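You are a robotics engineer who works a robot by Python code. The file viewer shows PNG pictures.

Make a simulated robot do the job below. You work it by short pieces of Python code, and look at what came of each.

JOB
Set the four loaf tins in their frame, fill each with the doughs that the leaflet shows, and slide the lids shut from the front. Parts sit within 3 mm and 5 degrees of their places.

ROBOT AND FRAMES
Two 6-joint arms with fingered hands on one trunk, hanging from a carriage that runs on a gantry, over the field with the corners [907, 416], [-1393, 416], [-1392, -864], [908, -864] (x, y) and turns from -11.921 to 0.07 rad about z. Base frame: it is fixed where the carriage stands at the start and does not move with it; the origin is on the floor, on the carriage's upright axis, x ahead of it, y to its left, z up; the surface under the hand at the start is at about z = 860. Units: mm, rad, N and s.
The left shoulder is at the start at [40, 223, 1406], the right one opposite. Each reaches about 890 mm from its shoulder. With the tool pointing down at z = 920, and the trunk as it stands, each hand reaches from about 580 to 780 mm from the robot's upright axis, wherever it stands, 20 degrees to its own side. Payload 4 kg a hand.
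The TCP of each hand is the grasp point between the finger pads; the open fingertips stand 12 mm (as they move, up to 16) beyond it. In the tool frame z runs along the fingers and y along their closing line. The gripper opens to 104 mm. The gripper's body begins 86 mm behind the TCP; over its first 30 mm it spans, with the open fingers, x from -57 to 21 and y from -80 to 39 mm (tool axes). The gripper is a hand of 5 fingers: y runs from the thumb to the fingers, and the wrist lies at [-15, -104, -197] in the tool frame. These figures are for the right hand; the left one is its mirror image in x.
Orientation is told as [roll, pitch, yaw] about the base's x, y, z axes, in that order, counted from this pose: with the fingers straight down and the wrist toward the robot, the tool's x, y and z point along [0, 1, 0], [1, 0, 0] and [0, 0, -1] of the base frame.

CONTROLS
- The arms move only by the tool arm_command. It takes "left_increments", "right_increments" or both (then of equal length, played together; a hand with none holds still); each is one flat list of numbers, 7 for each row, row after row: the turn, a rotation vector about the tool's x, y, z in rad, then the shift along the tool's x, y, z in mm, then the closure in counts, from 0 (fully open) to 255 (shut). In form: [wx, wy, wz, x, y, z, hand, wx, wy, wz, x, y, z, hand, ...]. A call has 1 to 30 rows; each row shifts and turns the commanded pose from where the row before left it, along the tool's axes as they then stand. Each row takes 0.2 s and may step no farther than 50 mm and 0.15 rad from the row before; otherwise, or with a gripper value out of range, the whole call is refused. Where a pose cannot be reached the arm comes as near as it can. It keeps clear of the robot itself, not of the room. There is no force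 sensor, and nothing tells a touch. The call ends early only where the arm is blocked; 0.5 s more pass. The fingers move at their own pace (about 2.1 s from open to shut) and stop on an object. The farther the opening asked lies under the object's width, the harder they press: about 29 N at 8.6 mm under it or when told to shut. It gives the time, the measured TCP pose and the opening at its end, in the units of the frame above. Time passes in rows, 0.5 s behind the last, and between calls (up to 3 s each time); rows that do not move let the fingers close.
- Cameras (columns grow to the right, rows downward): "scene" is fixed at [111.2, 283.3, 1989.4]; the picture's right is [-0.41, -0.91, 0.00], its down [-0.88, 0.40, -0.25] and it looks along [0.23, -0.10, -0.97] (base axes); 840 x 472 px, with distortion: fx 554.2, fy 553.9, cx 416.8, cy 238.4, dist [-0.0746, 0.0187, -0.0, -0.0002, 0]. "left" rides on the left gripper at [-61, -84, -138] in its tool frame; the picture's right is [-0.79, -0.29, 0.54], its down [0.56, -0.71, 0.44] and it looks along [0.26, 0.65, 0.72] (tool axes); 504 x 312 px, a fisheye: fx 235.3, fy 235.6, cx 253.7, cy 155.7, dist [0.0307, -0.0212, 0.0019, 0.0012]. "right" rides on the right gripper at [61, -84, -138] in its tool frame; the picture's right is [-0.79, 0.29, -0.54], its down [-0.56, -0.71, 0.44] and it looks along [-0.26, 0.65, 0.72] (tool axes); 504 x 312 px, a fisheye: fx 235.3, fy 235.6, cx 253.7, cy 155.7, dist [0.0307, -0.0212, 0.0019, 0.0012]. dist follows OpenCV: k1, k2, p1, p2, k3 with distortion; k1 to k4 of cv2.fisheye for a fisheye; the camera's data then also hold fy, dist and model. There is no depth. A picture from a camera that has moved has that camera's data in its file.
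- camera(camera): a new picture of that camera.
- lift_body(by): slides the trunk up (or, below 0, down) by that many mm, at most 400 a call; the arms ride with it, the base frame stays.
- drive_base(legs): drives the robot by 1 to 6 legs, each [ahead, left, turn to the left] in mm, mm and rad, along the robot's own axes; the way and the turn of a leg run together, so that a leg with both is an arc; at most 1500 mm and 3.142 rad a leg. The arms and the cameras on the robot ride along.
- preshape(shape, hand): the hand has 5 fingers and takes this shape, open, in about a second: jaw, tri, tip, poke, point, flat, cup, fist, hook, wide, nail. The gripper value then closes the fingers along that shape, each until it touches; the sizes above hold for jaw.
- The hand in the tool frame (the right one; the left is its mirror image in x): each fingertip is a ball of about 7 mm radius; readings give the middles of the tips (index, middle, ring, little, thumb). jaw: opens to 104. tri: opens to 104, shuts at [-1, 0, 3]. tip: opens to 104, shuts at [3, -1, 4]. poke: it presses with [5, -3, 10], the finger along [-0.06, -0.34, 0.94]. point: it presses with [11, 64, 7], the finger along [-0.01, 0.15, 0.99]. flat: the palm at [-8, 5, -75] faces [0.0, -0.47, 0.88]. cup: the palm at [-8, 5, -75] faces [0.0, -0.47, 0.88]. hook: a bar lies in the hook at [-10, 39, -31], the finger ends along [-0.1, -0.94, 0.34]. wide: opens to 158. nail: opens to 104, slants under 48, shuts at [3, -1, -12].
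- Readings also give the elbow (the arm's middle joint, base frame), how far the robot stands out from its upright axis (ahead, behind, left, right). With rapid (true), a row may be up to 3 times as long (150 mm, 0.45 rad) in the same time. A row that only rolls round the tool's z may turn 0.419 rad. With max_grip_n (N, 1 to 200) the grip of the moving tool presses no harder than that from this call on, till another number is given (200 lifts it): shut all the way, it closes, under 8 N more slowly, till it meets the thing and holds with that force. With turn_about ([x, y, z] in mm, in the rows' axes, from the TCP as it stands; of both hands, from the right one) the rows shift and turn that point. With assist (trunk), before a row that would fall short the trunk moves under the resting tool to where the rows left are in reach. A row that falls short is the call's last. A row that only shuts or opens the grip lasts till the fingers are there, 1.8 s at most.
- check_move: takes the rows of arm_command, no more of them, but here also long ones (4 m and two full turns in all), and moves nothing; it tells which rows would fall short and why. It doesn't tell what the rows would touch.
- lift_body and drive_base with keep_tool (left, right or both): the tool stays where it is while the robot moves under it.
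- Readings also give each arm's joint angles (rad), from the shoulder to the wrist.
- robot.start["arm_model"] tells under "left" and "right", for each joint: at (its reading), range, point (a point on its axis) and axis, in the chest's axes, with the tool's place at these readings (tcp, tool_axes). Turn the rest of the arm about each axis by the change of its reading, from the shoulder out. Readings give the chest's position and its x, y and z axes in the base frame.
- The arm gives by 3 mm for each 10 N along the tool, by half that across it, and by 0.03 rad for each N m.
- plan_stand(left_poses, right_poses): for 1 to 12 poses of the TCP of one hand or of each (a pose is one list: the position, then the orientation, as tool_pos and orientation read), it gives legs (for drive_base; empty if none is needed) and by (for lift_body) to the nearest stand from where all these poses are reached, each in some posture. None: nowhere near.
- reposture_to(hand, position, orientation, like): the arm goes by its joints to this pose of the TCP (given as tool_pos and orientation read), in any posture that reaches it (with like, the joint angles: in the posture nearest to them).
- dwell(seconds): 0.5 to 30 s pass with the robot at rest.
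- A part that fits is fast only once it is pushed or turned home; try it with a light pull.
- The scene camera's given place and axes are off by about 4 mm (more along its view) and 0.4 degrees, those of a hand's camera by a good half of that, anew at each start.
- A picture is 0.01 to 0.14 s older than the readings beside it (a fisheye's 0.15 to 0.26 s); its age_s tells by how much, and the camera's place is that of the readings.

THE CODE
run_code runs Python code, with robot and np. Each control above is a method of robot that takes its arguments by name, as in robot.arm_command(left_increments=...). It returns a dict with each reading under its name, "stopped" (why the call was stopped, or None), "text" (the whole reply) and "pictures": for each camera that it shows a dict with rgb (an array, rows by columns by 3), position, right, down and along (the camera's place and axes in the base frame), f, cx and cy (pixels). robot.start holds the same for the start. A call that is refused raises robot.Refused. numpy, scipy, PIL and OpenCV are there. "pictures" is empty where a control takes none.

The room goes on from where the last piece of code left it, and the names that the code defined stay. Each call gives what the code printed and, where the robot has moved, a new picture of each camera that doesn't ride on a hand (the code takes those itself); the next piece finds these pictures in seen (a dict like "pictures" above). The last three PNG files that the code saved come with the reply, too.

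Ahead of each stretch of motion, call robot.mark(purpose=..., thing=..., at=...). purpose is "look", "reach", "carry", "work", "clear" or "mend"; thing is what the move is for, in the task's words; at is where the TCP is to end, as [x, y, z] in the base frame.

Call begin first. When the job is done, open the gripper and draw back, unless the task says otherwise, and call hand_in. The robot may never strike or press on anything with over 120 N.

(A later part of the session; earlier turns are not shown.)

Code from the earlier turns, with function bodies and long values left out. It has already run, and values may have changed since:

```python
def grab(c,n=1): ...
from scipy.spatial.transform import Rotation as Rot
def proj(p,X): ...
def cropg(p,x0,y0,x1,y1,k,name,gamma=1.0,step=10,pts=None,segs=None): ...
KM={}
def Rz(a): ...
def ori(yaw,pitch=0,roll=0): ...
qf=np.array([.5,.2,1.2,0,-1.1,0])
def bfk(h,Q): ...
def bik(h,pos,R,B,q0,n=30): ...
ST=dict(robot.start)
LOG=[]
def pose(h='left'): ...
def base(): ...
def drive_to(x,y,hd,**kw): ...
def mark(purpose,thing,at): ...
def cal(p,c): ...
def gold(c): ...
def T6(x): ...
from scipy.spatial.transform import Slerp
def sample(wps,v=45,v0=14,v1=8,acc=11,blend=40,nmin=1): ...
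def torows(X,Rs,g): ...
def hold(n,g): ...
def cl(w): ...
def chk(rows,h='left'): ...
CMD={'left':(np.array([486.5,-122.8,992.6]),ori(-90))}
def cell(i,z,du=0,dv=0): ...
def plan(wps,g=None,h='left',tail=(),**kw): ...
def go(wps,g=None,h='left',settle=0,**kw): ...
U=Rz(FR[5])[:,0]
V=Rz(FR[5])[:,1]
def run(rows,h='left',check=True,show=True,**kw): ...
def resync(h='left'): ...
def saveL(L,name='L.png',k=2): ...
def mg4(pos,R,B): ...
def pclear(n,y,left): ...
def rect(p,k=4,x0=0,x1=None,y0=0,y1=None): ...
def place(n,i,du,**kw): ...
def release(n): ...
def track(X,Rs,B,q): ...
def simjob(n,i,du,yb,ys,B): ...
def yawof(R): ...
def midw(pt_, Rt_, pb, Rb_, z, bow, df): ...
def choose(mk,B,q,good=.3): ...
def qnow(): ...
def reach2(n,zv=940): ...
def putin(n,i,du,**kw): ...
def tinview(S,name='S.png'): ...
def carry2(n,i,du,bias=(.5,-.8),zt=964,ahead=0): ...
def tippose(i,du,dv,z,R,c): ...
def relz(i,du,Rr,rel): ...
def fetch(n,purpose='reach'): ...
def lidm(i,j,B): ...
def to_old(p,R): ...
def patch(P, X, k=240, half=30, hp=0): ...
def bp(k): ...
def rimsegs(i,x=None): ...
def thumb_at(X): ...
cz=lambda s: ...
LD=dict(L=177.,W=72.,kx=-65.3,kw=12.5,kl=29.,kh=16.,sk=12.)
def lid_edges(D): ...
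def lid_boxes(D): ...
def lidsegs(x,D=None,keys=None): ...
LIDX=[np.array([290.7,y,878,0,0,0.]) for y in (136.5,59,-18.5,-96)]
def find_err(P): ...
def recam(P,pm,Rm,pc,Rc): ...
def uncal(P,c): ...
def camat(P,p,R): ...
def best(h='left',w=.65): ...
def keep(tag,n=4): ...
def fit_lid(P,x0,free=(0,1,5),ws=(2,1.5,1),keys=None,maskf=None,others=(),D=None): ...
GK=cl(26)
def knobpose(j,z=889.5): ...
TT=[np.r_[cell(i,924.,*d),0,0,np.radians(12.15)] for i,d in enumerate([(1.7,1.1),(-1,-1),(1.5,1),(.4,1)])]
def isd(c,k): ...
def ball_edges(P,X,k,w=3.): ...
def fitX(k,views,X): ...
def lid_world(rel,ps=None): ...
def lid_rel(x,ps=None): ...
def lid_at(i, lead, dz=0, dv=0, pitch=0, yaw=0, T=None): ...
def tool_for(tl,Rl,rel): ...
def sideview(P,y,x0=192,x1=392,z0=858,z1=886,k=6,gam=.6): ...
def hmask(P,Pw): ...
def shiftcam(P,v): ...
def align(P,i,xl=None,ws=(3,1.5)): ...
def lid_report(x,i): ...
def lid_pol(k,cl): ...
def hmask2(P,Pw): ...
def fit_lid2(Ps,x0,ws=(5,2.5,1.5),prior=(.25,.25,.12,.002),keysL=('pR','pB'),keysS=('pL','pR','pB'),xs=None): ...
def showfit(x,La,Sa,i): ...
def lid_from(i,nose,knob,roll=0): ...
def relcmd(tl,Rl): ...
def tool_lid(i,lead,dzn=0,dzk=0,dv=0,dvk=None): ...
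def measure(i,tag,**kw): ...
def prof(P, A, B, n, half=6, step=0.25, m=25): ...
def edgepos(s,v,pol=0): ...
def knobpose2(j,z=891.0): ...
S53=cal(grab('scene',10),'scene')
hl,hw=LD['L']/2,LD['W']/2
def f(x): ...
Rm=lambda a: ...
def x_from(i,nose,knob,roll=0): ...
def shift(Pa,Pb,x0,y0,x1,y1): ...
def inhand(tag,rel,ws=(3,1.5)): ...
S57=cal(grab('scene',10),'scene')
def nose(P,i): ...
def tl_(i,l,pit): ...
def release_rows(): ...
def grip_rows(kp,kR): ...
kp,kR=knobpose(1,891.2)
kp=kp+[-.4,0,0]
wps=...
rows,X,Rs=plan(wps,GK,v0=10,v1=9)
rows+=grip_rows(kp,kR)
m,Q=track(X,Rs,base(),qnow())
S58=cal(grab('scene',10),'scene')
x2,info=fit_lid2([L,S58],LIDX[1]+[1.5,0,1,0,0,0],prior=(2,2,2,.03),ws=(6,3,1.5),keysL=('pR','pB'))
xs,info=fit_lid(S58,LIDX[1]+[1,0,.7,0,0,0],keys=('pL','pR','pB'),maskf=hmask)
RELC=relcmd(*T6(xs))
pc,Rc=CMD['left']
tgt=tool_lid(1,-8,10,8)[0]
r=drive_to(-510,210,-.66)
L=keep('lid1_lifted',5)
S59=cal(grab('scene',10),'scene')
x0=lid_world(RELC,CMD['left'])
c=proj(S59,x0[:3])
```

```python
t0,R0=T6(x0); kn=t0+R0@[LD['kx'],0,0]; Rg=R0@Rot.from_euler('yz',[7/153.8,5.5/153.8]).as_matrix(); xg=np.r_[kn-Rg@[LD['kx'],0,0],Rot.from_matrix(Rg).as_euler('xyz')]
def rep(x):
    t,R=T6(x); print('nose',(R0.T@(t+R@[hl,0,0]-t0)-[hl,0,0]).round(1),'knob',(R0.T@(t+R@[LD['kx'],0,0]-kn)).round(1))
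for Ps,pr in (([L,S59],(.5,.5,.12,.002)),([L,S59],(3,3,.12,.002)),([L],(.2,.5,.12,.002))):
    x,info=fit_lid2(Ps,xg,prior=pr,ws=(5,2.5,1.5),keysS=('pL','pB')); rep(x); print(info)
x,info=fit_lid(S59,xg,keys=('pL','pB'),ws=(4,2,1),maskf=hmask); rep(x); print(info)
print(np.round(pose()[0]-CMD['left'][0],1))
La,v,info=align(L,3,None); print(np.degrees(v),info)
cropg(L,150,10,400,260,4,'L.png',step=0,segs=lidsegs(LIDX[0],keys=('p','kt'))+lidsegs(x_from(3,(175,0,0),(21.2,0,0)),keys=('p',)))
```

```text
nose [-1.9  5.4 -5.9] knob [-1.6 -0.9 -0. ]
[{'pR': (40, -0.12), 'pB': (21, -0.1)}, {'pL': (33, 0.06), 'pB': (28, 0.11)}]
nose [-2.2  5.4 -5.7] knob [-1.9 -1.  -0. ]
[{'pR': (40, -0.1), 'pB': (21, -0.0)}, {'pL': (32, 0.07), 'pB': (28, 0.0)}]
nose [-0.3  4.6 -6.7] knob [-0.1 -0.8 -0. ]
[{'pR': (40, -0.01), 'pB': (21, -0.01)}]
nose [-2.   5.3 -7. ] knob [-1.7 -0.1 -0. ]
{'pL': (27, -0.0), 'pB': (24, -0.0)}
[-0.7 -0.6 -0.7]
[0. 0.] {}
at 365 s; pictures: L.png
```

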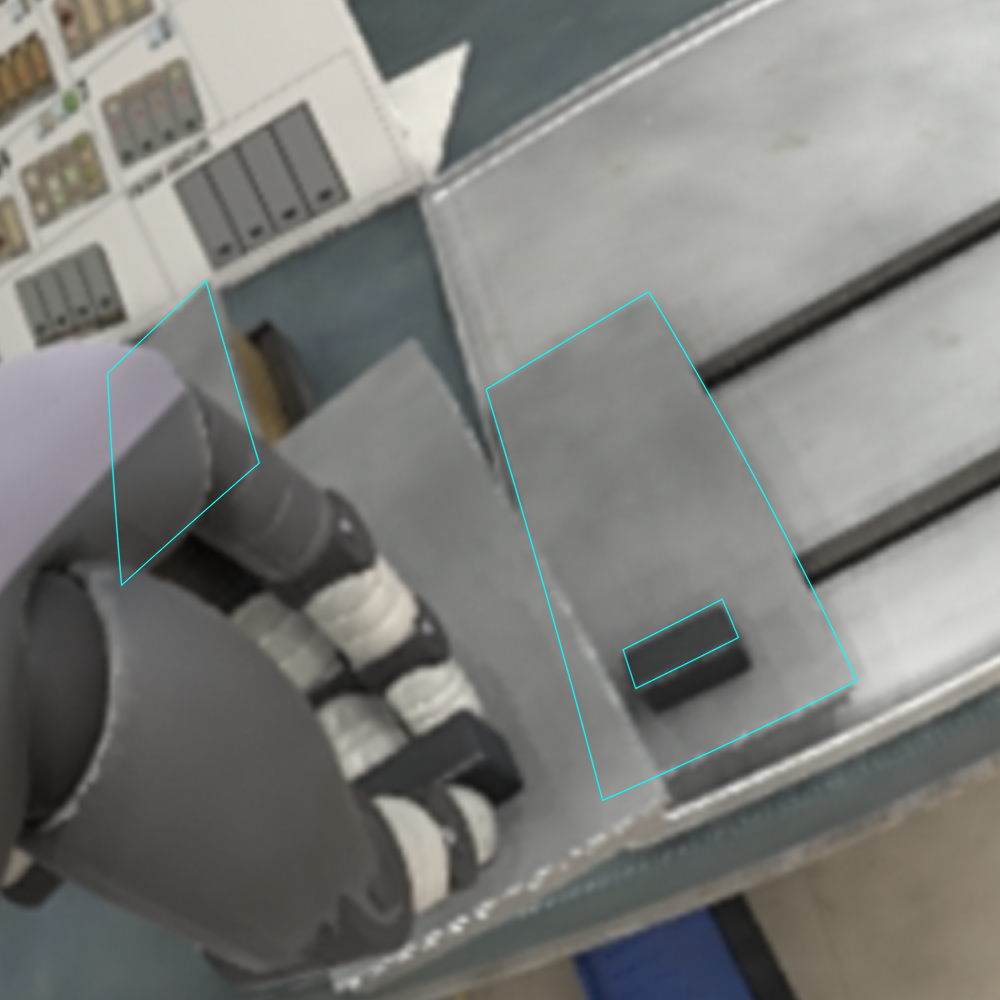

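```python
def rel_offsets(x0,dn,dk):
    t0,R0=T6(x0); a=t0+R0@(np.array([hl,0,0])+dn); b=t0+R0@(np.array([LD['kx'],0,0])+dk); d=R0.T@(a-b)
    Rl=R0@Rot.from_euler('yz',[-np.arctan2(d[2],np.hypot(*d[:2])),np.arctan2(d[1],d[0])]).as_matrix(); return relcmd(a-Rl@[hl,0,0],Rl)
RELC=rel_offsets(x0,np.array([-1.9,5.5,-6.5]),np.array([-1.7,-.6,0]))
pre=tool_lid(1,-5,dzn=6,dzk=4,dv=-.5,dvk=0); mid=tool_lid(1,-10,dzn=19,dzk=18,dv=-55,dvk=-55)
rows,X,Rs=plan([mid,pre],255,v=38,v0=10,v1=6,acc=9,tail=(.6,))
m,Q=track(X,Rs,base(),qnow()); ok=chk(rows)[0]; print(len(rows),ok,m.min(0).round(2))
clear=[]
for x_,R_ in zip(X,Rs):
    xl=lid_world(RELC,(x_,R_)); t,R=T6(xl); cs=[t+R@[hl,s*hw,-7] for s in (1,-1)]
    o=[(round(float((c-TT[2][:3])@U+90)),round(float((c-TT[2][:3])@V)),round(float(c[2]))) for c in cs]; print(x_.round(0),o); clear+=[a<-2 or z>932 for a,_,z in o]
if ok and all(clear) and m.min()>.2:
    mark('carry','lid',pre[0]); r=run(rows+hold(1,255)); print(ST['left_fingertips'],ST['left_elbow'])
    xx,La,Sa=measure(1,'lid1_pre_tin',ws=(6,3,1.5))
```

```text
11 True [9.   0.66 1.19 0.9  1.02]
[175. 176. 963.] [(-29, -116, 937), (-31, -189, 937)]
[174. 185. 963.] [(-28, -107, 937), (-30, -180, 937)]
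[173. 201. 962.] [(-26, -90, 937), (-28, -163, 937)]
[170. 226. 961.] [(-23, -65, 937), (-24, -138, 937)]
[167. 258. 960.] [(-19, -32, 938), (-20, -105, 938)]
[164. 294. 959.] [(-15, 4, 938), (-16, -68, 938)]
[160. 329. 957.] [(-11, 40, 938), (-11, -32, 938)]
[157. 360. 953.] [(-8, 71, 935), (-8, -2, 935)]
[154. 382. 948.] [(-6, 93, 930), (-6, 21, 930)]
[152. 396. 945.] [(-5, 107, 927), (-5, 35, 927)]
[152. 400. 944.] [(-4, 111, 926), (-4, 39, 926)]
[152. 402. 943.] [(-4, 114, 926), (-4, 41, 926)]
t 367.6 L [152.1, 402.2, 943.6] [ 0.4  -8.02  9.97] w 11.7 q [-0.307  0.723  1.78  -0.052 -1.058  1.232]
   rows 12 meas-cmd [ 0.6 -0.2  0.7] [0.26 0.19 0.06]
[[-7.2, 13.5, 3.7], [9.6, 13.9, 2.6], [26.7, -3.6, -66.5], [43.2, -7.4, -70.5], [-1.0, -10.0, 0.8]] [-242.1, 570.2, 1151.6]
align L [0.01 0.22] {'rimoL': (34, -0.3), 'rimiL': (42, -0.05), 'rimuR': (49, 0.11), 'rimoB': (21, -0.07)}
align S [-0.014  0.015] {'rimoL': (57, 0.4), 'rimiL': (56, -0.2), 'rimuR': (57, 0.0), 'rimoB': (22, 0.01)}
nose (lead,dv,dz) [-5.  -0.5  6. ] knob [-158.8   -0.     4. ] roll,pitch,yaw [ 0.   -0.75 -0.19]
nose (lead,dv,dz) [-5.3  0.   5.9] knob [-159.    -0.4    4. ] roll,pitch,yaw [ 0.08 -0.71  0.18]
[{'pR': (38, -0.26), 'pB': (13, 0.04)}, {'pL': (34, 0.21), 'pR': (69, 0.07), 'pB': (28, 0.01)}]
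nose (lead,dv,dz) [-5.6 -0.2  7.5] knob [-159.3    0.     4. ] roll,pitch,yaw [ 0.03 -1.31 -0.08]
nose (lead,dv,dz) [-5.  -1.9  5.8] knob [-158.8   -0.5    4. ] roll,pitch,yaw [ 0.03 -0.68 -0.53]
at 368 s; pictures: scene, L.png, S.png
```

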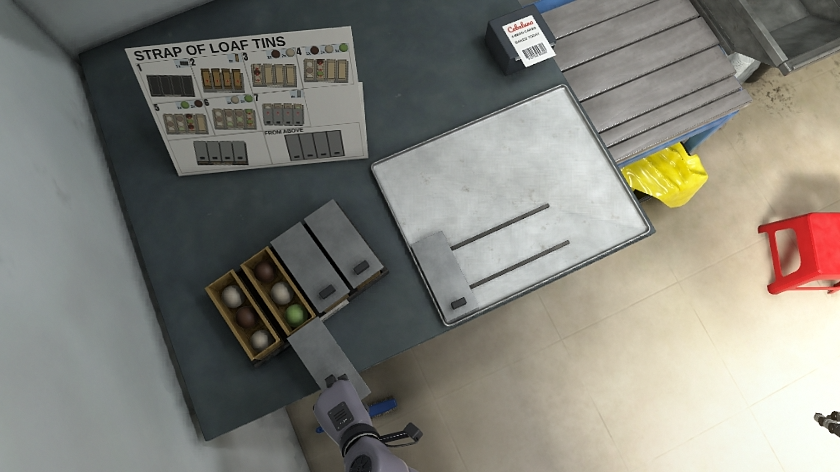

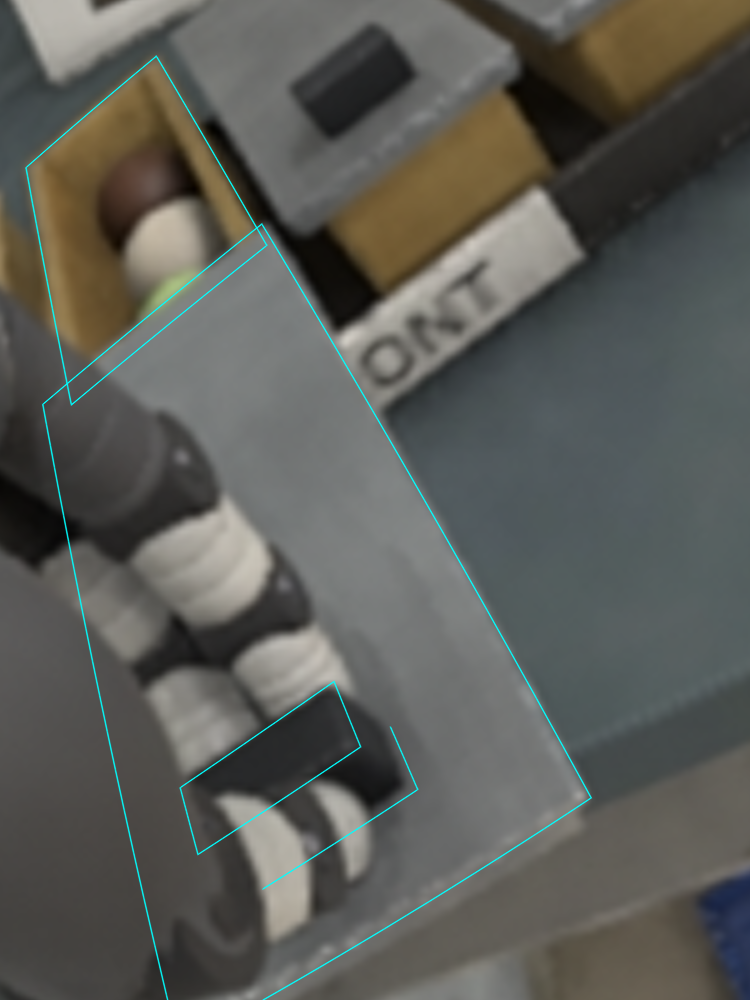

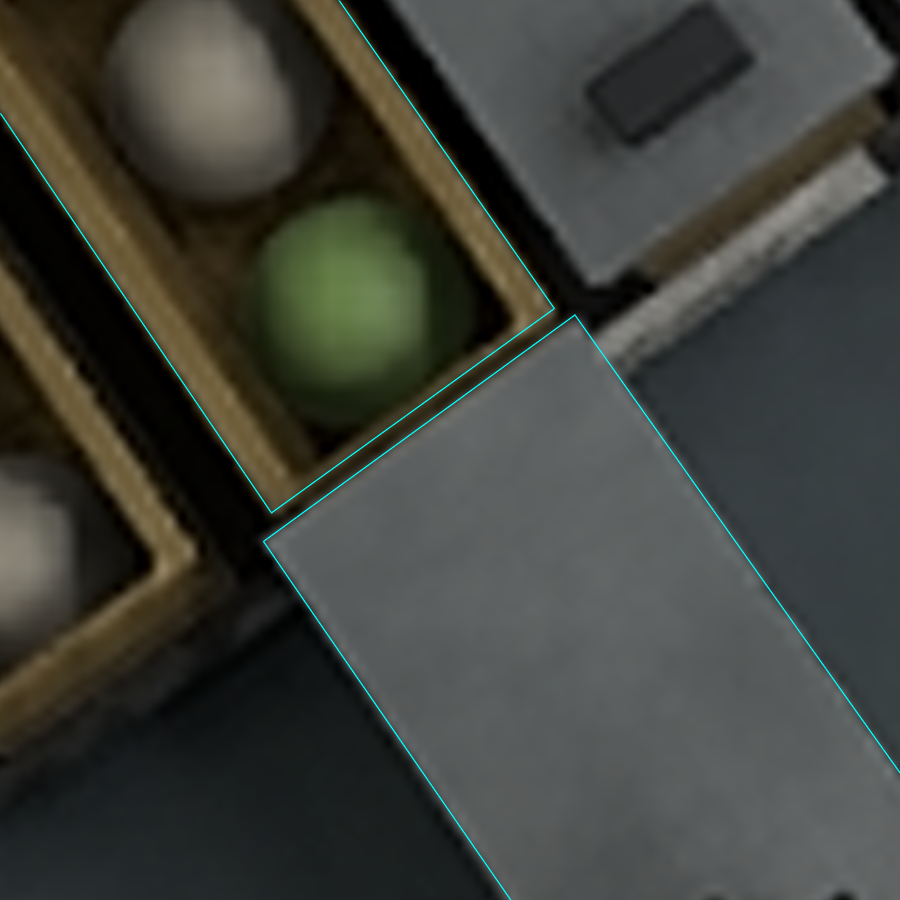

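```python
RELC=relcmd(*lid_from(1,(-5.4,-.1,5.2),(-159.1,-.3,4)))
def engage_rows(i):
    P_=[CMD['left'],tool_lid(i,-1.5,4.2,2.8,0,0),tool_lid(i,3,2.2,1.3,0,0),tool_lid(i,4.5,-.7,.2,0,0),tool_lid(i,5.7,-1.1,.1,0,0),tool_lid(i,7.7,-1.0,.1,0,0),tool_lid(i,10,-.9,.1,0,0),tool_lid(i,13,-.8,.1,0,0),tool_lid(i,16,-.6,.1,0,0)]
    return torows(np.array([p for p,_ in P_]),np.array([R for _,R in P_]),255)
rows=engage_rows(1)
mark('work','lid',tool_lid(1,176)[0])
r=run(rows+hold(1,255))
print(ST['left_fingertips'])
xx,La,Sa=measure(1,'lid1_engage',ws=(4,2.5,1.5)); print(inhand('lid1_pre_tin',RELC),inhand('lid1_engage',RELC))
```

```text
t 369.8 L [172.5, 407.0, 938.4] [-0.06 -7.62 10.14] w 11.6 q [-0.248  0.724  1.7   -0.012 -1.018  1.189]
   rows 9 meas-cmd [-0.  -0.2 -0.6] [-0.11 -0.19  0.24]
[[-7.2, 11.5, 4.2], [10.0, 12.0, 2.4], [26.7, -3.6, -66.5], [43.2, -7.4, -70.5], [0.2, -9.3, 1.6]]
align L [ 0.01 -0.07] {'rimoL': (28, -0.21), 'rimiL': (35, -0.01), 'rimuR': (47, -0.0), 'rimoB': (21, -0.07)}
align S [-0.019  0.021] {'rimoL': (51, 0.4), 'rimiL': (51, -0.3), 'rimuR': (51, 0.0), 'rimoB': (21, -0.0)}
nose (lead,dv,dz) [16.  -0.  -0.6] knob [-137.8   -0.     0.1] roll,pitch,yaw [0.   0.26 0.  ]
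nose (lead,dv,dz) [15.7 -1.1  1.3] knob [-138.1    0.6    0.1] roll,pitch,yaw [ 0.08 -0.44 -0.65]
[{'pR': (35, -0.12), 'pB': (18, 0.06)}, {'pL': (33, 0.18), 'pR': (69, -0.02), 'pB': (28, 0.02)}]
nose (lead,dv,dz) [15.6 -1.1  1.9] knob [-138.2    0.6    0.1] roll,pitch,yaw [ 0.03 -0.65 -0.65]
nose (lead,dv,dz) [16.1 -2.5  1.1] knob [-137.7    0.6    0.1] roll,pitch,yaw [ 0.04 -0.38 -1.15]
(array([ 0.14, -1.05,  1.32]), [{'pR': (38, 0.05), 'pB': (14, -0.01)}]) (array([ 0.15, -2.76,  1.44]), [{'pR': (38, 0.03), 'pB': (19, 0.06)}])
at 370 s; pictures: scene, L.png, S.png
```

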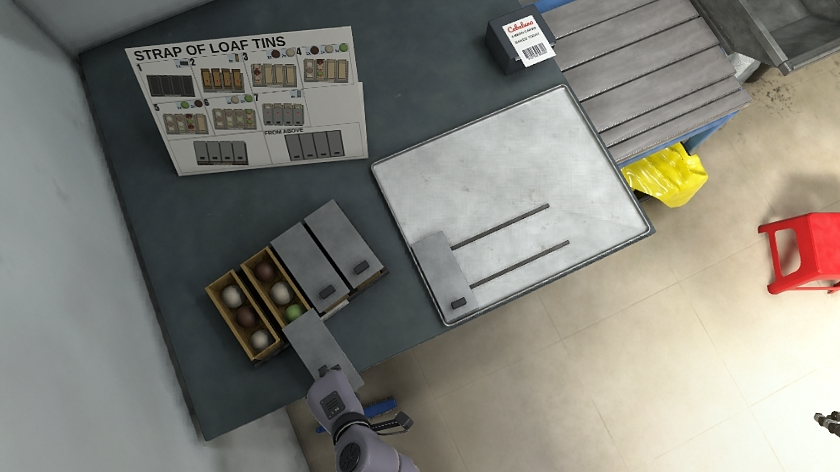

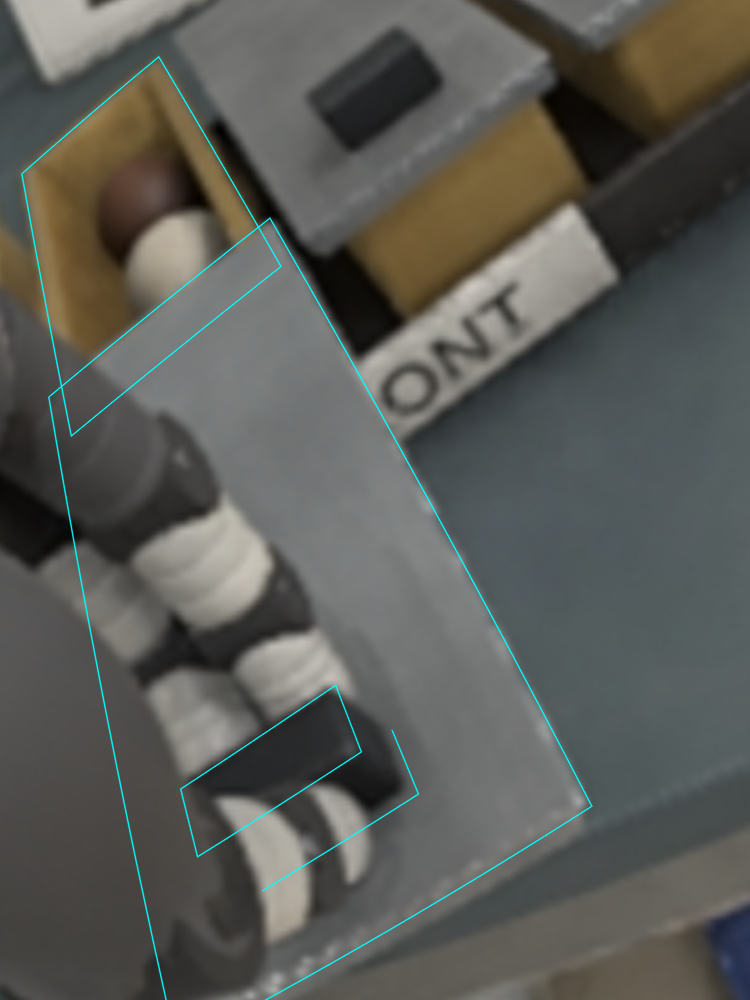

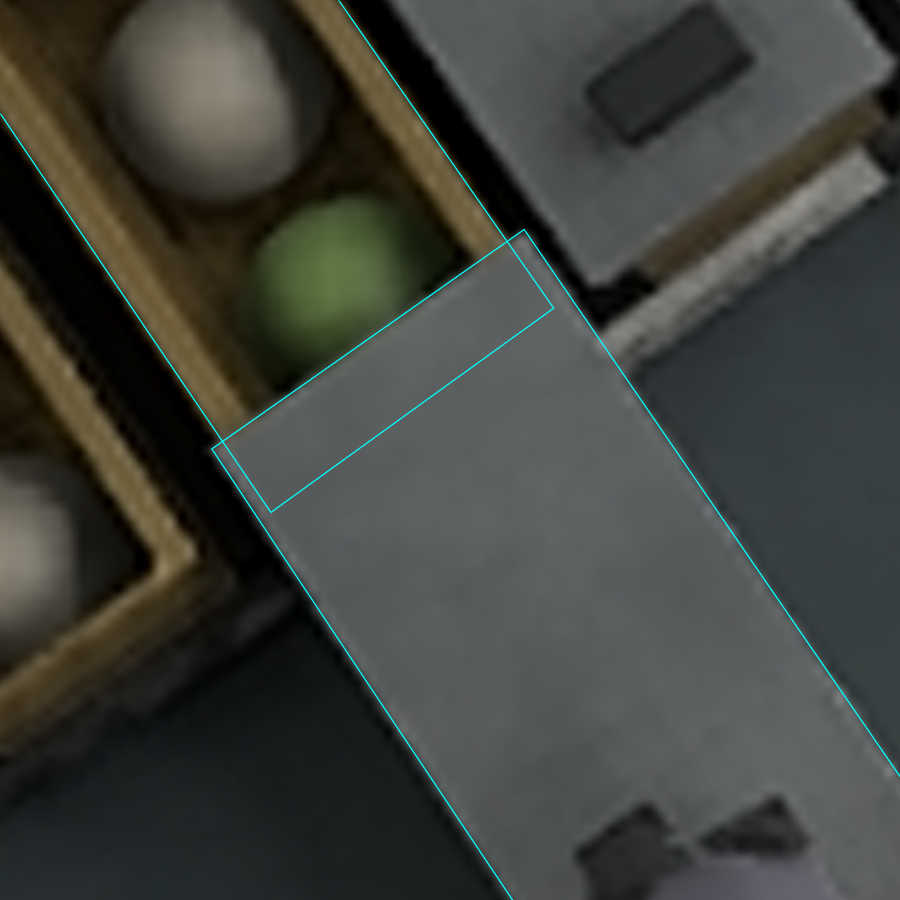

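```python
def slide_rows(i,end=177.2,dv=.3):
    wps=[tool_lid(i,60,-.2,.1,dv,-.1),tool_lid(i,173.5,0,.1,dv*.7,-.2)]
    rows,X,Rs=plan(wps,255,v=20,v0=8,v1=5,acc=5)
    P_=[wps[-1],tool_lid(i,end-1.4,0,.1,dv*.7,-.2),tool_lid(i,end,0,.1,dv*.7,-.2)]
    return rows+torows(np.array([p for p,_ in P_]),np.array([R for _,R in P_]),255)
rows=slide_rows(1,177.5); print(len(rows),chk(rows)[0])
mark('work','lid',tool_lid(1,177.5)[0])
r=run(rows+hold(1,255))
print(ST['left_fingertips'])
L=keep('lid1_home',4); S60=cal(grab('scene',10),'scene')
print('nose vs nominal',[nose(S60,i) for i in (1,2,3)],'vs cell',[round(nose(S60,i)+(TT[i][:3]-cell(i,924.))@U,2) for i in (1,2,3)])
saveL(L); cropg(S60,225,190,395,350,6,'S.png',gamma=.8,step=0)
```

```text
13 True
t 372.7 L [330.4, 441.6, 938.9] [-0.06 -7.51 10.14] w 11.7 q [ 0.358  0.665  0.948  0.15  -0.763  0.702]
   rows 14 meas-cmd [ 0.   0.6 -0.1] [-0.18  0.15  0.09]
[[-7.3, 11.9, 3.0], [10.0, 12.0, 2.4], [26.7, -3.6, -66.5], [43.2, -7.4, -70.5], [-1.7, -10.5, 1.3]]
nose vs nominal [1.28, -1.24, -0.25] vs cell [np.float64(0.28), np.float64(0.26), np.float64(0.15)]
at 373 s; pictures: scene, L.png, S.png
```

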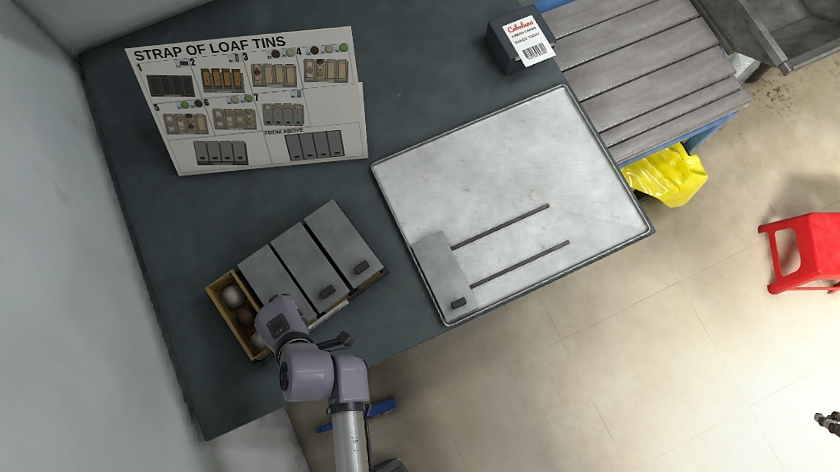

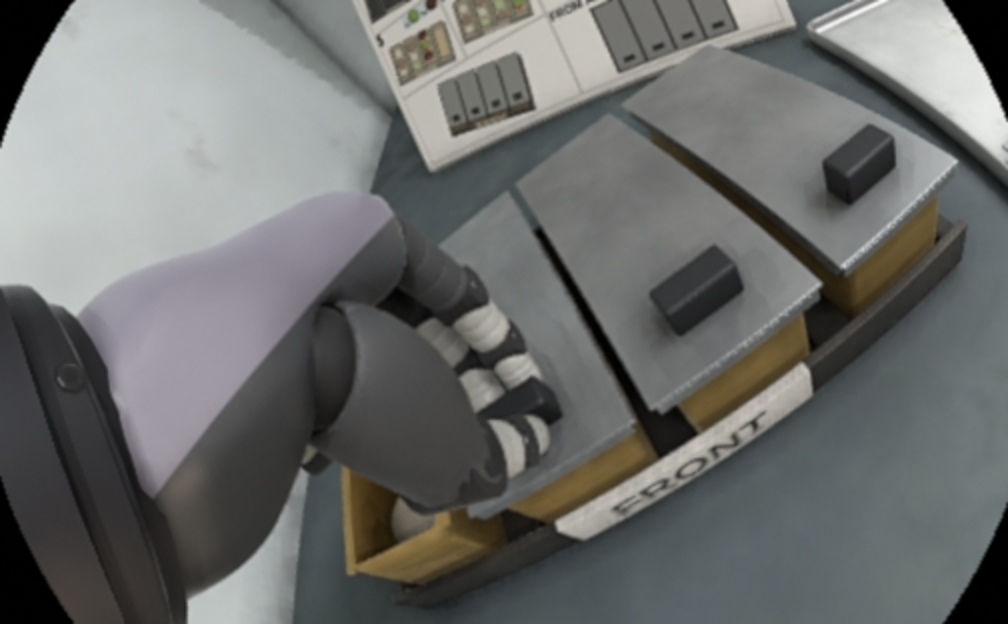

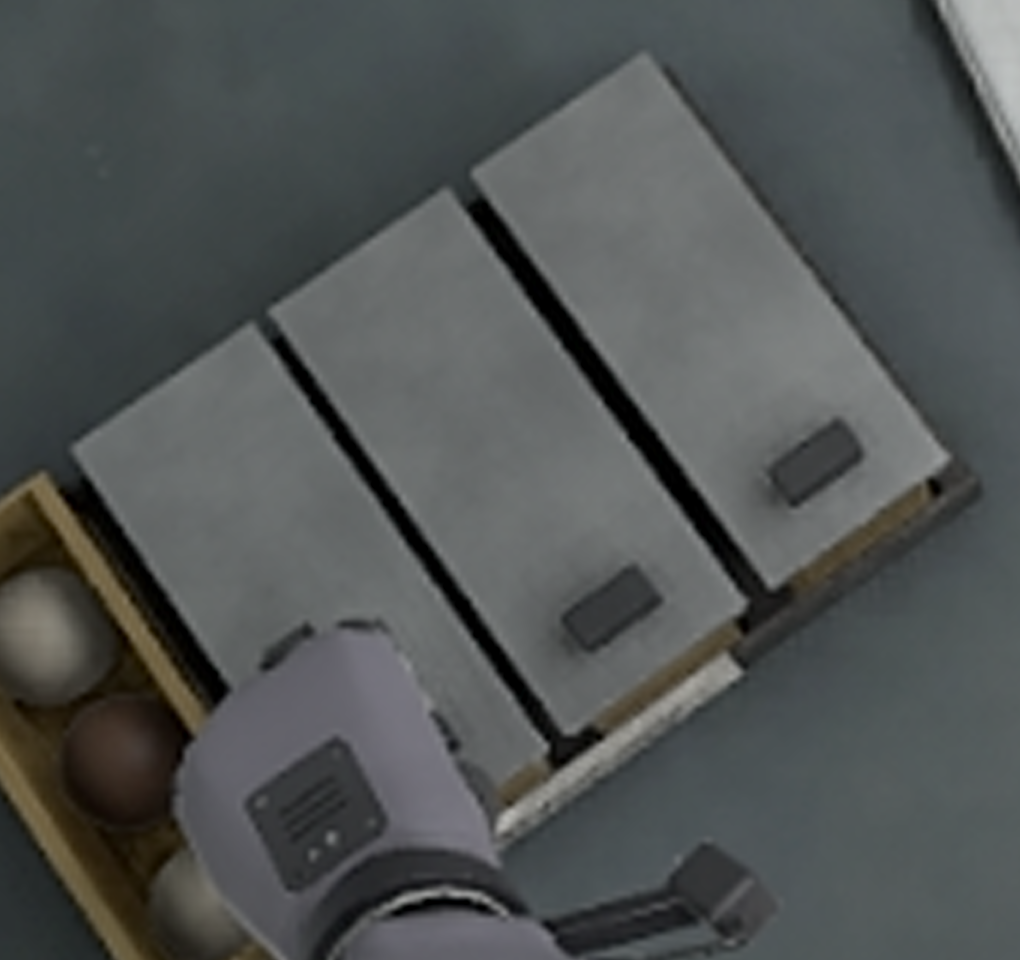

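```python
x,info=fit_lid(S60,LIDX[0],keys=('pL','pR','pB','pF')); print(x.round(3),info)
kp,kR=knobpose(0,891.2); kp=kp+[-.4,0,0]
assert np.abs(x[:2]-LIDX[0][:2]).max()<1.2
mark('clear','lid',CMD['left'][0]+[0,0,25])
r=run(release_rows())
pc,Rc=CMD['left']
wps=[(pc+[0,0,27],Rc),(np.r_[pc[:2]*.45+kp[:2]*.55,972],Slerp([0,1],Rot.from_matrix([Rc,kR]))(.55).as_matrix()),(kp+[0,0,50],kR),(kp+[0,0,11],kR)]
rows,X,Rs=plan(wps,GK,v0=10,v1=9)
rows+=grip_rows(kp,kR)
ok=chk(rows)[0]; print(ok,len(rows)); m,Q=track(X,Rs,base(),qnow()); print(m.min(0).round(2)); print(X.round(0).tolist())
assert ok
mark('reach','lid',kp)
r=run(rows)
print(ST['left_fingertips'])
L=keep('lid0_grip',5); S61=cal(grab('scene',10),'scene')
xs,info=fit_lid(S61,LIDX[0]+[1.5,0,.7,0,0,0],keys=('pL','pR','pB'),maskf=hmask,ws=(3,2,1)); print(xs[:3].round(1),np.degrees(xs[3:]).round(1),info)
print('vs cell',[round(float(nose(S61,i)+(TT[i][:3]-cell(i,924.))@U),2) for i in (1,2,3)])
cropg(L,150,30,400,280,4,'L.png',step=0,segs=lidsegs(xs,keys=('p','kt')))
cropg(S61,370,205,510,340,7,'S.png',step=0,segs=lidsegs(xs,keys=('p',)))
```

```text
[291.008 138.134 878.      0.      0.      0.002] {'pL': (59, 0.08), 'pR': (55, -0.22), 'pB': (24, -0.29), 'pF': (24, 0.11)}
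t 373.6 L [329.3, 440.9, 942.4] [ 0.   -7.73 10.14] w 19.6 q [ 0.349  0.668  0.965  0.148 -0.77   0.709]
   rows 2 meas-cmd [-0.1  0.1 -0.4] [-0.08 -0.07  0.09]
True 17
[9.   0.66 0.65 0.62 1.02]
[[329.0, 441.0, 943.0], [329.0, 440.0, 953.0], [325.0, 429.0, 968.0], [316.0, 401.0, 970.0], [303.0, 363.0, 971.0], [289.0, 322.0, 971.0], [274.0, 282.0, 971.0], [261.0, 241.0, 965.0], [247.0, 201.0, 956.0], [234.0, 165.0, 947.0], [226.0, 142.0, 930.0], [225.0, 137.0, 912.0], [225.0, 137.0, 902.0]]
t 378.2 L [224.2, 136.6, 890.4] [ 0.11 -5.16  0.4 ] w 13.0 q [ 0.447  0.103  1.014 -0.428 -0.897  0.826]
   rows 17 meas-cmd [-0.4 -0.4 -0.8] [ 0.11 -0.16  0.26]
[[-7.4, 13.0, 2.9], [9.9, 13.6, 2.2], [27.7, -5.8, -63.2], [41.9, -9.5, -66.8], [-0.4, -10.4, 0.9]]
[293.1 140.1 878.7] [0.  0.  1.9] {'pL': (25, 0.05), 'pR': (24, -0.15), 'pB': (21, -0.0)}
vs cell [0.07, 0.26, 0.14]
at 378 s; pictures: scene, L.png, S.png
```

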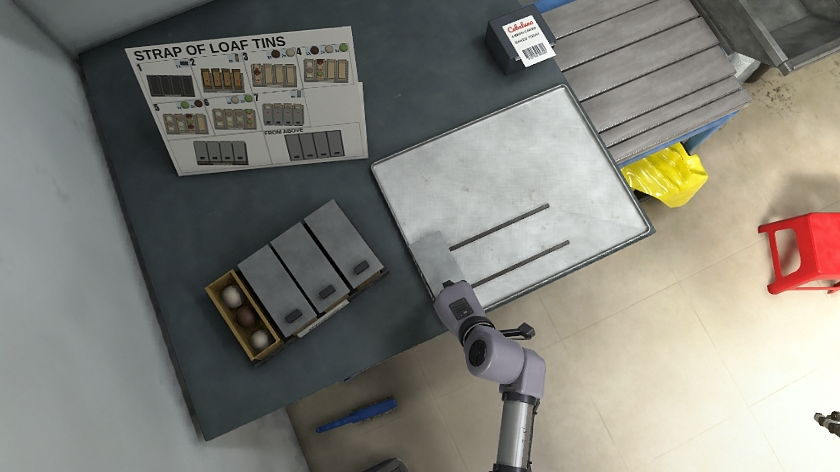

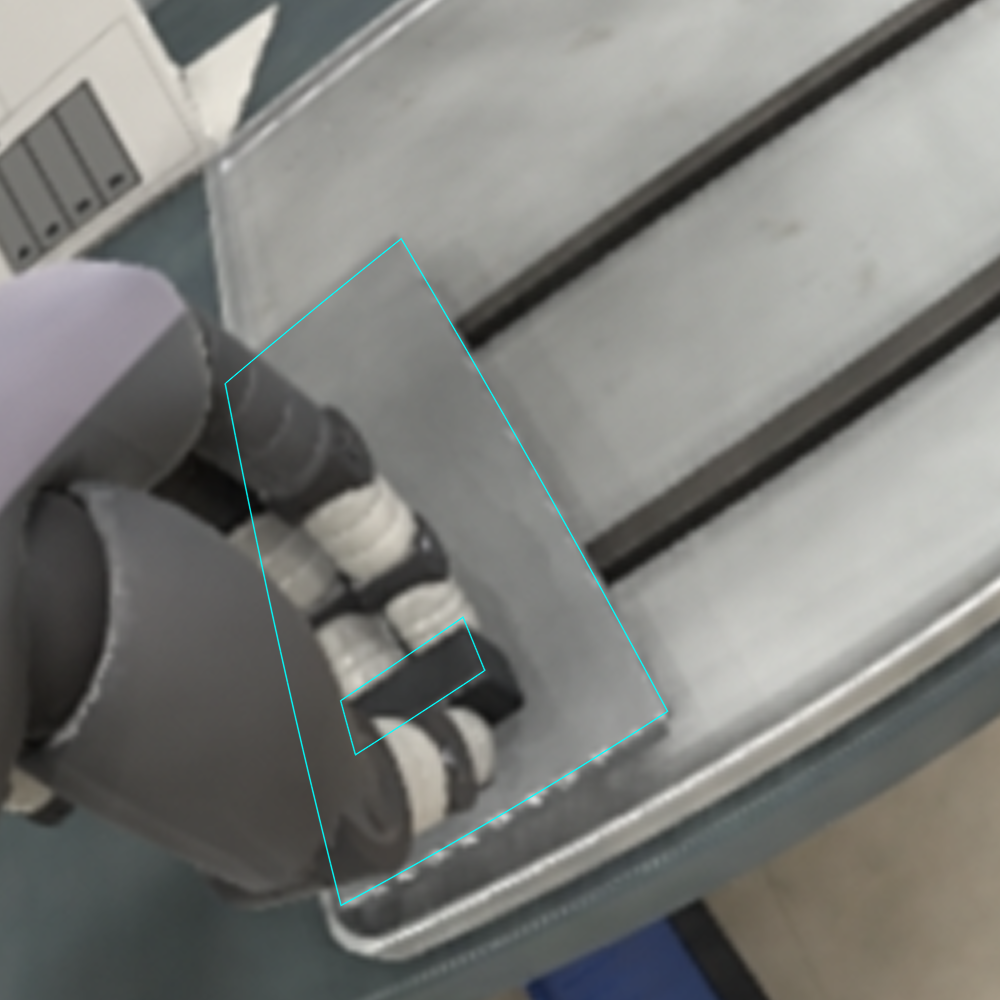

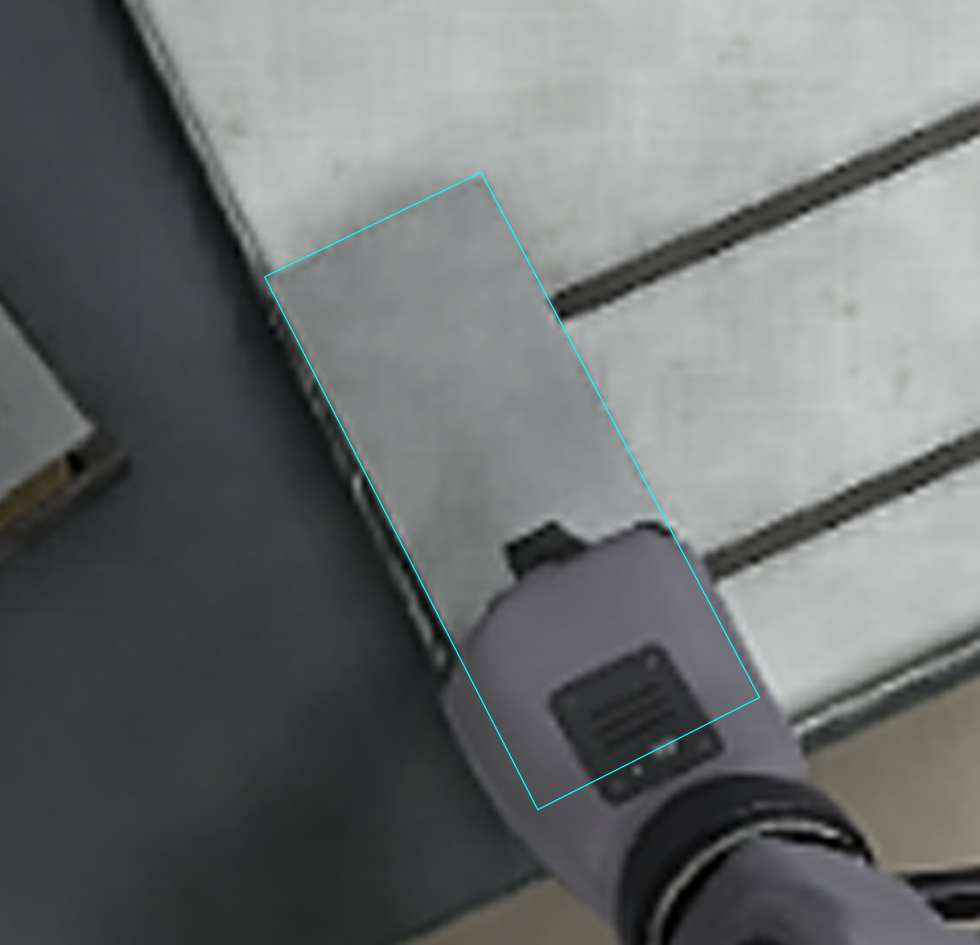

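```python
RELC=relcmd(*T6(xs)); x0=lid_world(RELC,CMD['left'])
RELC=rel_offsets(x0,np.array([-1.7,.8,-6.5]),np.array([-1.5,-.4,0]))
pc,Rc=CMD['left']
pre=tool_lid(0,-6,dzn=7,dzk=4,dv=-.5,dvk=0); mid=tool_lid(0,-11,dzn=19,dzk=18,dv=-55,dvk=-55); m0=tool_lid(0,-14,dzn=22,dzk=22,dv=-270,dvk=-270)
m0=(m0[0],Slerp([0,1],Rot.from_matrix([Rc,pre[1]]))(.6).as_matrix())
rows,X,Rs=plan([(pc+[-3,0,52],Rc),m0,mid,pre],255,v=38,v0=8,v1=6,acc=8,tail=(.6,))
m,Q=track(X,Rs,base(),qnow()); ok=chk(rows)[0]; print(len(rows),ok,m.min(0).round(2))
for x_,R_ in zip(X,Rs):
    xl=lid_world(RELC,(x_,R_)); t,R=T6(xl); cs=[t+R@[hl,s*hw,-7] for s in (1,-1)]
    o=[(round(float((c-TT[3][:3])@U+89)),round(float((c-TT[3][:3])@V)),round(float(c[2]))) for c in cs]; print(x_.round(0),o)
print(KM['left'].keys(), Q[-1].round(2), ST['stands out'], ST['chest position'])
```

```text
16 True [9.   0.66 0.71 0.65 0.85]
[225. 137. 891.] [(15, -108, 865), (3, -179, 865)]
[224. 137. 899.] [(15, -108, 873), (3, -179, 873)]
[223. 138. 914.] [(14, -107, 888), (2, -178, 888)]
[218. 145. 934.] [(11, -97, 909), (-1, -168, 909)]
[207. 168. 950.] [(5, -68, 926), (-5, -140, 926)]
[193. 200. 957.] [(-3, -27, 935), (-10, -99, 935)]
[182. 235. 960.] [(-7, 13, 940), (-12, -59, 940)]
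[174. 271. 960.] [(-8, 52, 940), (-11, -20, 940)]
[167. 307. 959.] [(-8, 91, 940), (-10, 19, 940)]
[159. 343. 959.] [(-8, 130, 939), (-10, 57, 939)]
[152. 379. 958.] [(-7, 168, 939), (-9, 96, 939)]
[145. 414. 956.] [(-7, 205, 938), (-7, 133, 938)]
[141. 442. 952.] [(-6, 235, 935), (-6, 162, 935)]
[138. 463. 948.] [(-4, 256, 931), (-4, 183, 931)]
[136. 477. 945.] [(-3, 269, 928), (-3, 197, 928)]
[136. 481. 944.] [(-2, 273, 927), (-3, 201, 927)]
[135. 483. 943.] [(-2, 276, 927), (-2, 203, 927)]
dict_keys(['ax', 'K', 'K2', 'p', 'at', 'tcp', 'T', 'rg']) [-0.73  1.12  1.77 -0.06 -0.8   1.76] [664.0, 94.0, 455.0, 383.0] [-511.1, 209.9, 1406.0]
at 378 s; pictures: scene
```

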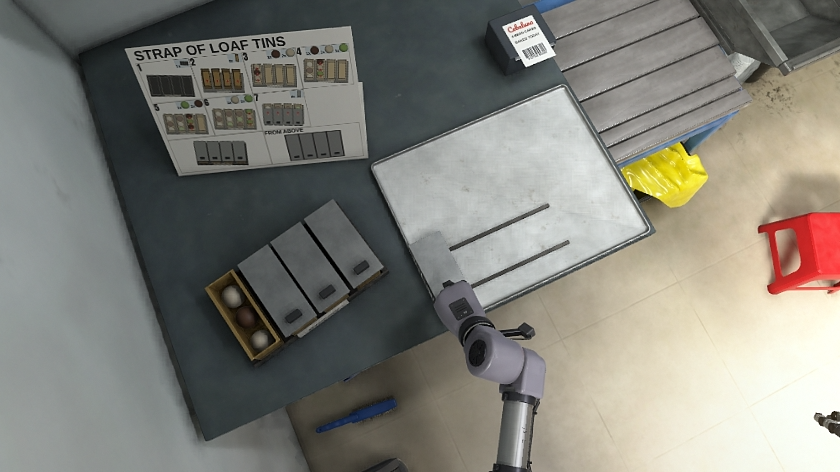

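```python
def joints_world(q,B=None):
    B=B or base(); Pp=bfk('left',np.atleast_2d(q))[3]; ch=np.array(ST['chest position']) if B is None else np.array([B[0],B[1],B[3]])
    return Pp@Rz(B[2]).T+ch
print([ (k,ST[k]) for k in ST if 'chest' in k])
print(joints_world(np.array([-0.307,0.723,1.78,-0.052,-1.058,1.232]))[0].round(0))
print(joints_world(Q[-1])[0].round(0))
Xs=[tool_lid(0,l) for l in (0,40,80,120,177)]; m2,Q2=track([a for a,b in Xs],[b for a,b in Xs],base(),Q[-1]); print(m2.round(2)); print(joints_world(Q2)[:,2].round(0))
print('max elbow y so far',max((st['left_elbow'][1],st['left_elbow'],st['clock']) for st in LOG if 'left_elbow' in st))
# wall line in the scene picture
S=cal(grab('scene',6),'scene')
cropg(S,100,300,330,472,5,'S.png',step=20,gamma=.8,segs=[(np.array([177,715,860.]),np.array([700,715,860.])),(np.array([-300,715,0.]),np.array([300,715,0.])),(np.array([177,715,860.]),np.array([177,715,0.]))])
```

```text
[('chest position', [-511.1, 209.9, 1406.0]), ('chest axes', [[0.7878, -0.6159, 0.0], [0.6159, 0.7878, 0.0], [0.0, 0.0, 1.0]])]
[[-387.  303. 1406.]
 [-344.  359. 1406.]
 [-242.  568. 1151.]
 [-163.  514. 1113.]
 [  19.  392. 1124.]
 [  57.  399. 1085.]]
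[[-387.  303. 1406.]
 [-344.  359. 1406.]
 [-214.  650. 1273.]
 [-150.  611. 1202.]
 [   2.  475. 1123.]
 [  41.  482. 1084.]]
[[9.   2.61 1.45 0.65 0.96]
 [9.   2.47 1.32 0.62 1.31]
 [9.   2.34 1.18 0.6  1.67]
 [9.   2.22 1.   0.58 2.07]
 [9.   2.06 0.67 0.53 1.87]]
[[-216.  645. 1262.]
 [-211.  626. 1232.]
 [-197.  600. 1207.]
 [-175.  567. 1188.]
 [-128.  507. 1180.]]
max elbow y so far (570.2, [-242.1, 570.2, 1151.6], 367.6)
at 378 s; pictures: S.png
```

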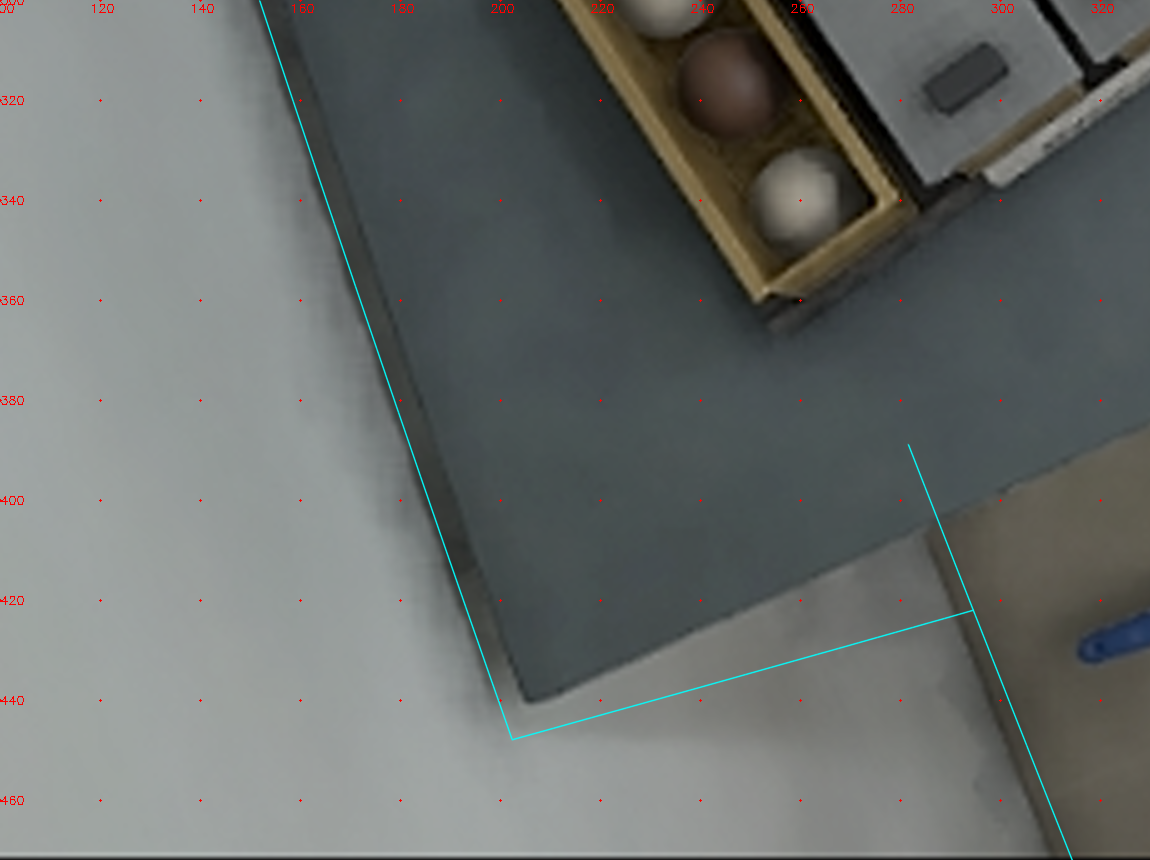

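```python
o=[]
for st in LOG:
    if 'left_elbow' in st and 'stands out' in st:
        b=st['robot x, y, heading']; e=Rz(-b[2])[:2,:2]@(np.array(st['left_elbow'][:2])-b[:2]); o.append((st['stands out'][2]-e[1],e[1]))
o=np.array(o); print('stand-out minus elbow',np.percentile(o[:,0],[0,5,25,50]).round(0), o[np.argsort(-o[:,1])[:6]].round(0))
PS=[pre]+[tool_lid(0,l) for l in (10,90,177.5)]
res=[]
cands=[[x,y,h,z] for x in (-540,-510,-480) for y in (180,210,240,270,300) for h in (-.72,-.66,-.58,-.5,-.42) for z in (1406,)]
M=[];E=[]
for p,R in PS:
    Qc,mm=bik('left',np.tile(p,(len(cands),1)) if False else p[None],R,cands,qf,n=25)
    M.append(mg4(p[None],R,cands)); E.append([joints_world(q,B)[0,2,1] for q,B in zip(Qc,cands)])
M=np.array(M).min(0); E=np.array(E).max(0)
for k in np.argsort(E+1000*(M<.42))[:25]: print(cands[k],M[k].round(2),E[k].round(0))
```

```text
stand-out minus elbow [ 62. 103. 137. 191.] [[226. 566.]
 [228. 564.]
 [239. 555.]
 [239. 555.]
 [189. 554.]
 [186. 551.]]
[-480, 300, -0.42, 1406] 0.65 557.0
[-480, 270, -0.42, 1406] 0.65 563.0
[-480, 240, -0.42, 1406] 0.63 568.0
[-480, 210, -0.42, 1406] 0.61 573.0
[-480, 180, -0.42, 1406] 0.57 575.0
[-510, 300, -0.5, 1406] 0.54 583.0
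[-510, 270, -0.5, 1406] 0.54 588.0
[-510, 240, -0.5, 1406] 0.51 592.0
[-510, 180, -0.5, 1406] 0.42 592.0
[-480, 300, -0.5, 1406] 0.7 594.0
[-510, 210, -0.5, 1406] 0.48 594.0
[-480, 270, -0.5, 1406] 0.68 602.0
[-480, 240, -0.5, 1406] 0.65 609.0
[-480, 210, -0.5, 1406] 0.62 613.0
[-480, 180, -0.5, 1406] 0.58 614.0
[-510, 300, -0.58, 1406] 0.65 620.0
[-510, 180, -0.58, 1406] 0.51 624.0
[-510, 270, -0.58, 1406] 0.62 626.0
[-510, 210, -0.58, 1406] 0.55 629.0
[-510, 240, -0.58, 1406] 0.59 630.0
[-480, 300, -0.58, 1406] 0.72 633.0
[-540, 300, -0.66, 1406] 0.53 641.0
[-480, 270, -0.58, 1406] 0.69 641.0
[-540, 240, -0.66, 1406] 0.47 642.0
[-540, 270, -0.66, 1406] 0.51 644.0
at 378 s; pictures: none, as the robot has not moved
```

```python
BE=[-492,215,-.47,1406.]; b0=base()
def ride(p,R,Ba,Bb):
    Rr=Rz(Bb[2]-Ba[2]); return Rr@(p-[Ba[0],Ba[1],0])+[Bb[0],Bb[1],0],Rr@R
# pose wanted after the turn: in front of the frame, level
pa,Ra=ride(pc+[0,0,72],Rc,b0,BE); print('plain lift ends at',pa.round(0))
xl=lid_world(RELC,(pa,Ra)); t,R=T6(xl); lead=max(float((t+R@[hl,s*hw,0]-TT[2][:3])@U+90) for s in (1,-1)); print('lead',lead,np.degrees(xl[5]))
pa=pa-U*(lead+14); Ra=ori(10.2,-7)
pb,Rb=ride(pa,Ra,BE,b0); print('before turn',pb.round(0),'after',pa.round(0))
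rows,X,Rs=plan([(pc+[-2,0,40],Rc),(pb,Rb)],255,v=32,v0=8,v1=14,acc=9)
m,Q=track(X,Rs,b0,qnow()); ok=chk(rows)[0]; print(len(rows),ok,m.min(0).round(2))
def show(x_,R_):
    xl=lid_world(RELC,(x_,R_)); t,R=T6(xl); cs=[t+R@[hl,s*hw,-7] for s in (1,-1)]
    print(x_.round(0),[(round(float((c-TT[3][:3])@U+89)),round(float((c-TT[3][:3])@V)),round(float(c[2]))) for c in cs])
for x_,R_ in zip(X,Rs): show(x_,R_)
for a in (.25,.5,.75,1): show(*ride(pb,Rb,b0,np.array(b0)*(1-a)+np.array(BE)*a))
X2,Rs2=sample([(pa,Ra),mid,pre]+PS[1:],v=30); m2,Q2=track(X2,Rs2,BE,Q[-1]); print(m2.min(0).round(2),joints_world(Q2,BE)[:,2,1].max().round(0))
```

```text
plain lift ends at [245. 288. 963.]
lead 63.800521503970714 13.477413184179062
before turn [147. 136. 963.] after [169. 272. 963.]
7 True [9.   0.47 0.71 0.75 0.83]
[225. 137. 891.] [(15, -108, 865), (3, -179, 865)]
[224. 137. 898.] [(15, -108, 872), (3, -179, 872)]
[222. 137. 911.] [(12, -107, 885), (0, -179, 885)]
[212. 137. 929.] [(3, -106, 904), (-9, -177, 904)]
[191. 136. 944.] [(-17, -103, 921), (-30, -174, 921)]
[170. 136. 953.] [(-37, -100, 931), (-50, -171, 931)]
[155. 136. 960.] [(-52, -97, 938), (-65, -169, 938)]
[147. 136. 963.] [(-60, -96, 943), (-74, -167, 943)]
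[155. 170. 963.] [(-46, -57, 943), (-56, -128, 943)]
[161. 204. 963.] [(-34, -17, 943), (-40, -89, 943)]
[166. 238. 963.] [(-23, 23, 943), (-26, -50, 943)]
[169. 272. 963.] [(-14, 63, 943), (-14, -9, 943)]
[9.   0.47 0.6  0.59 0.83] 582.0
at 378 s; pictures: scene
```

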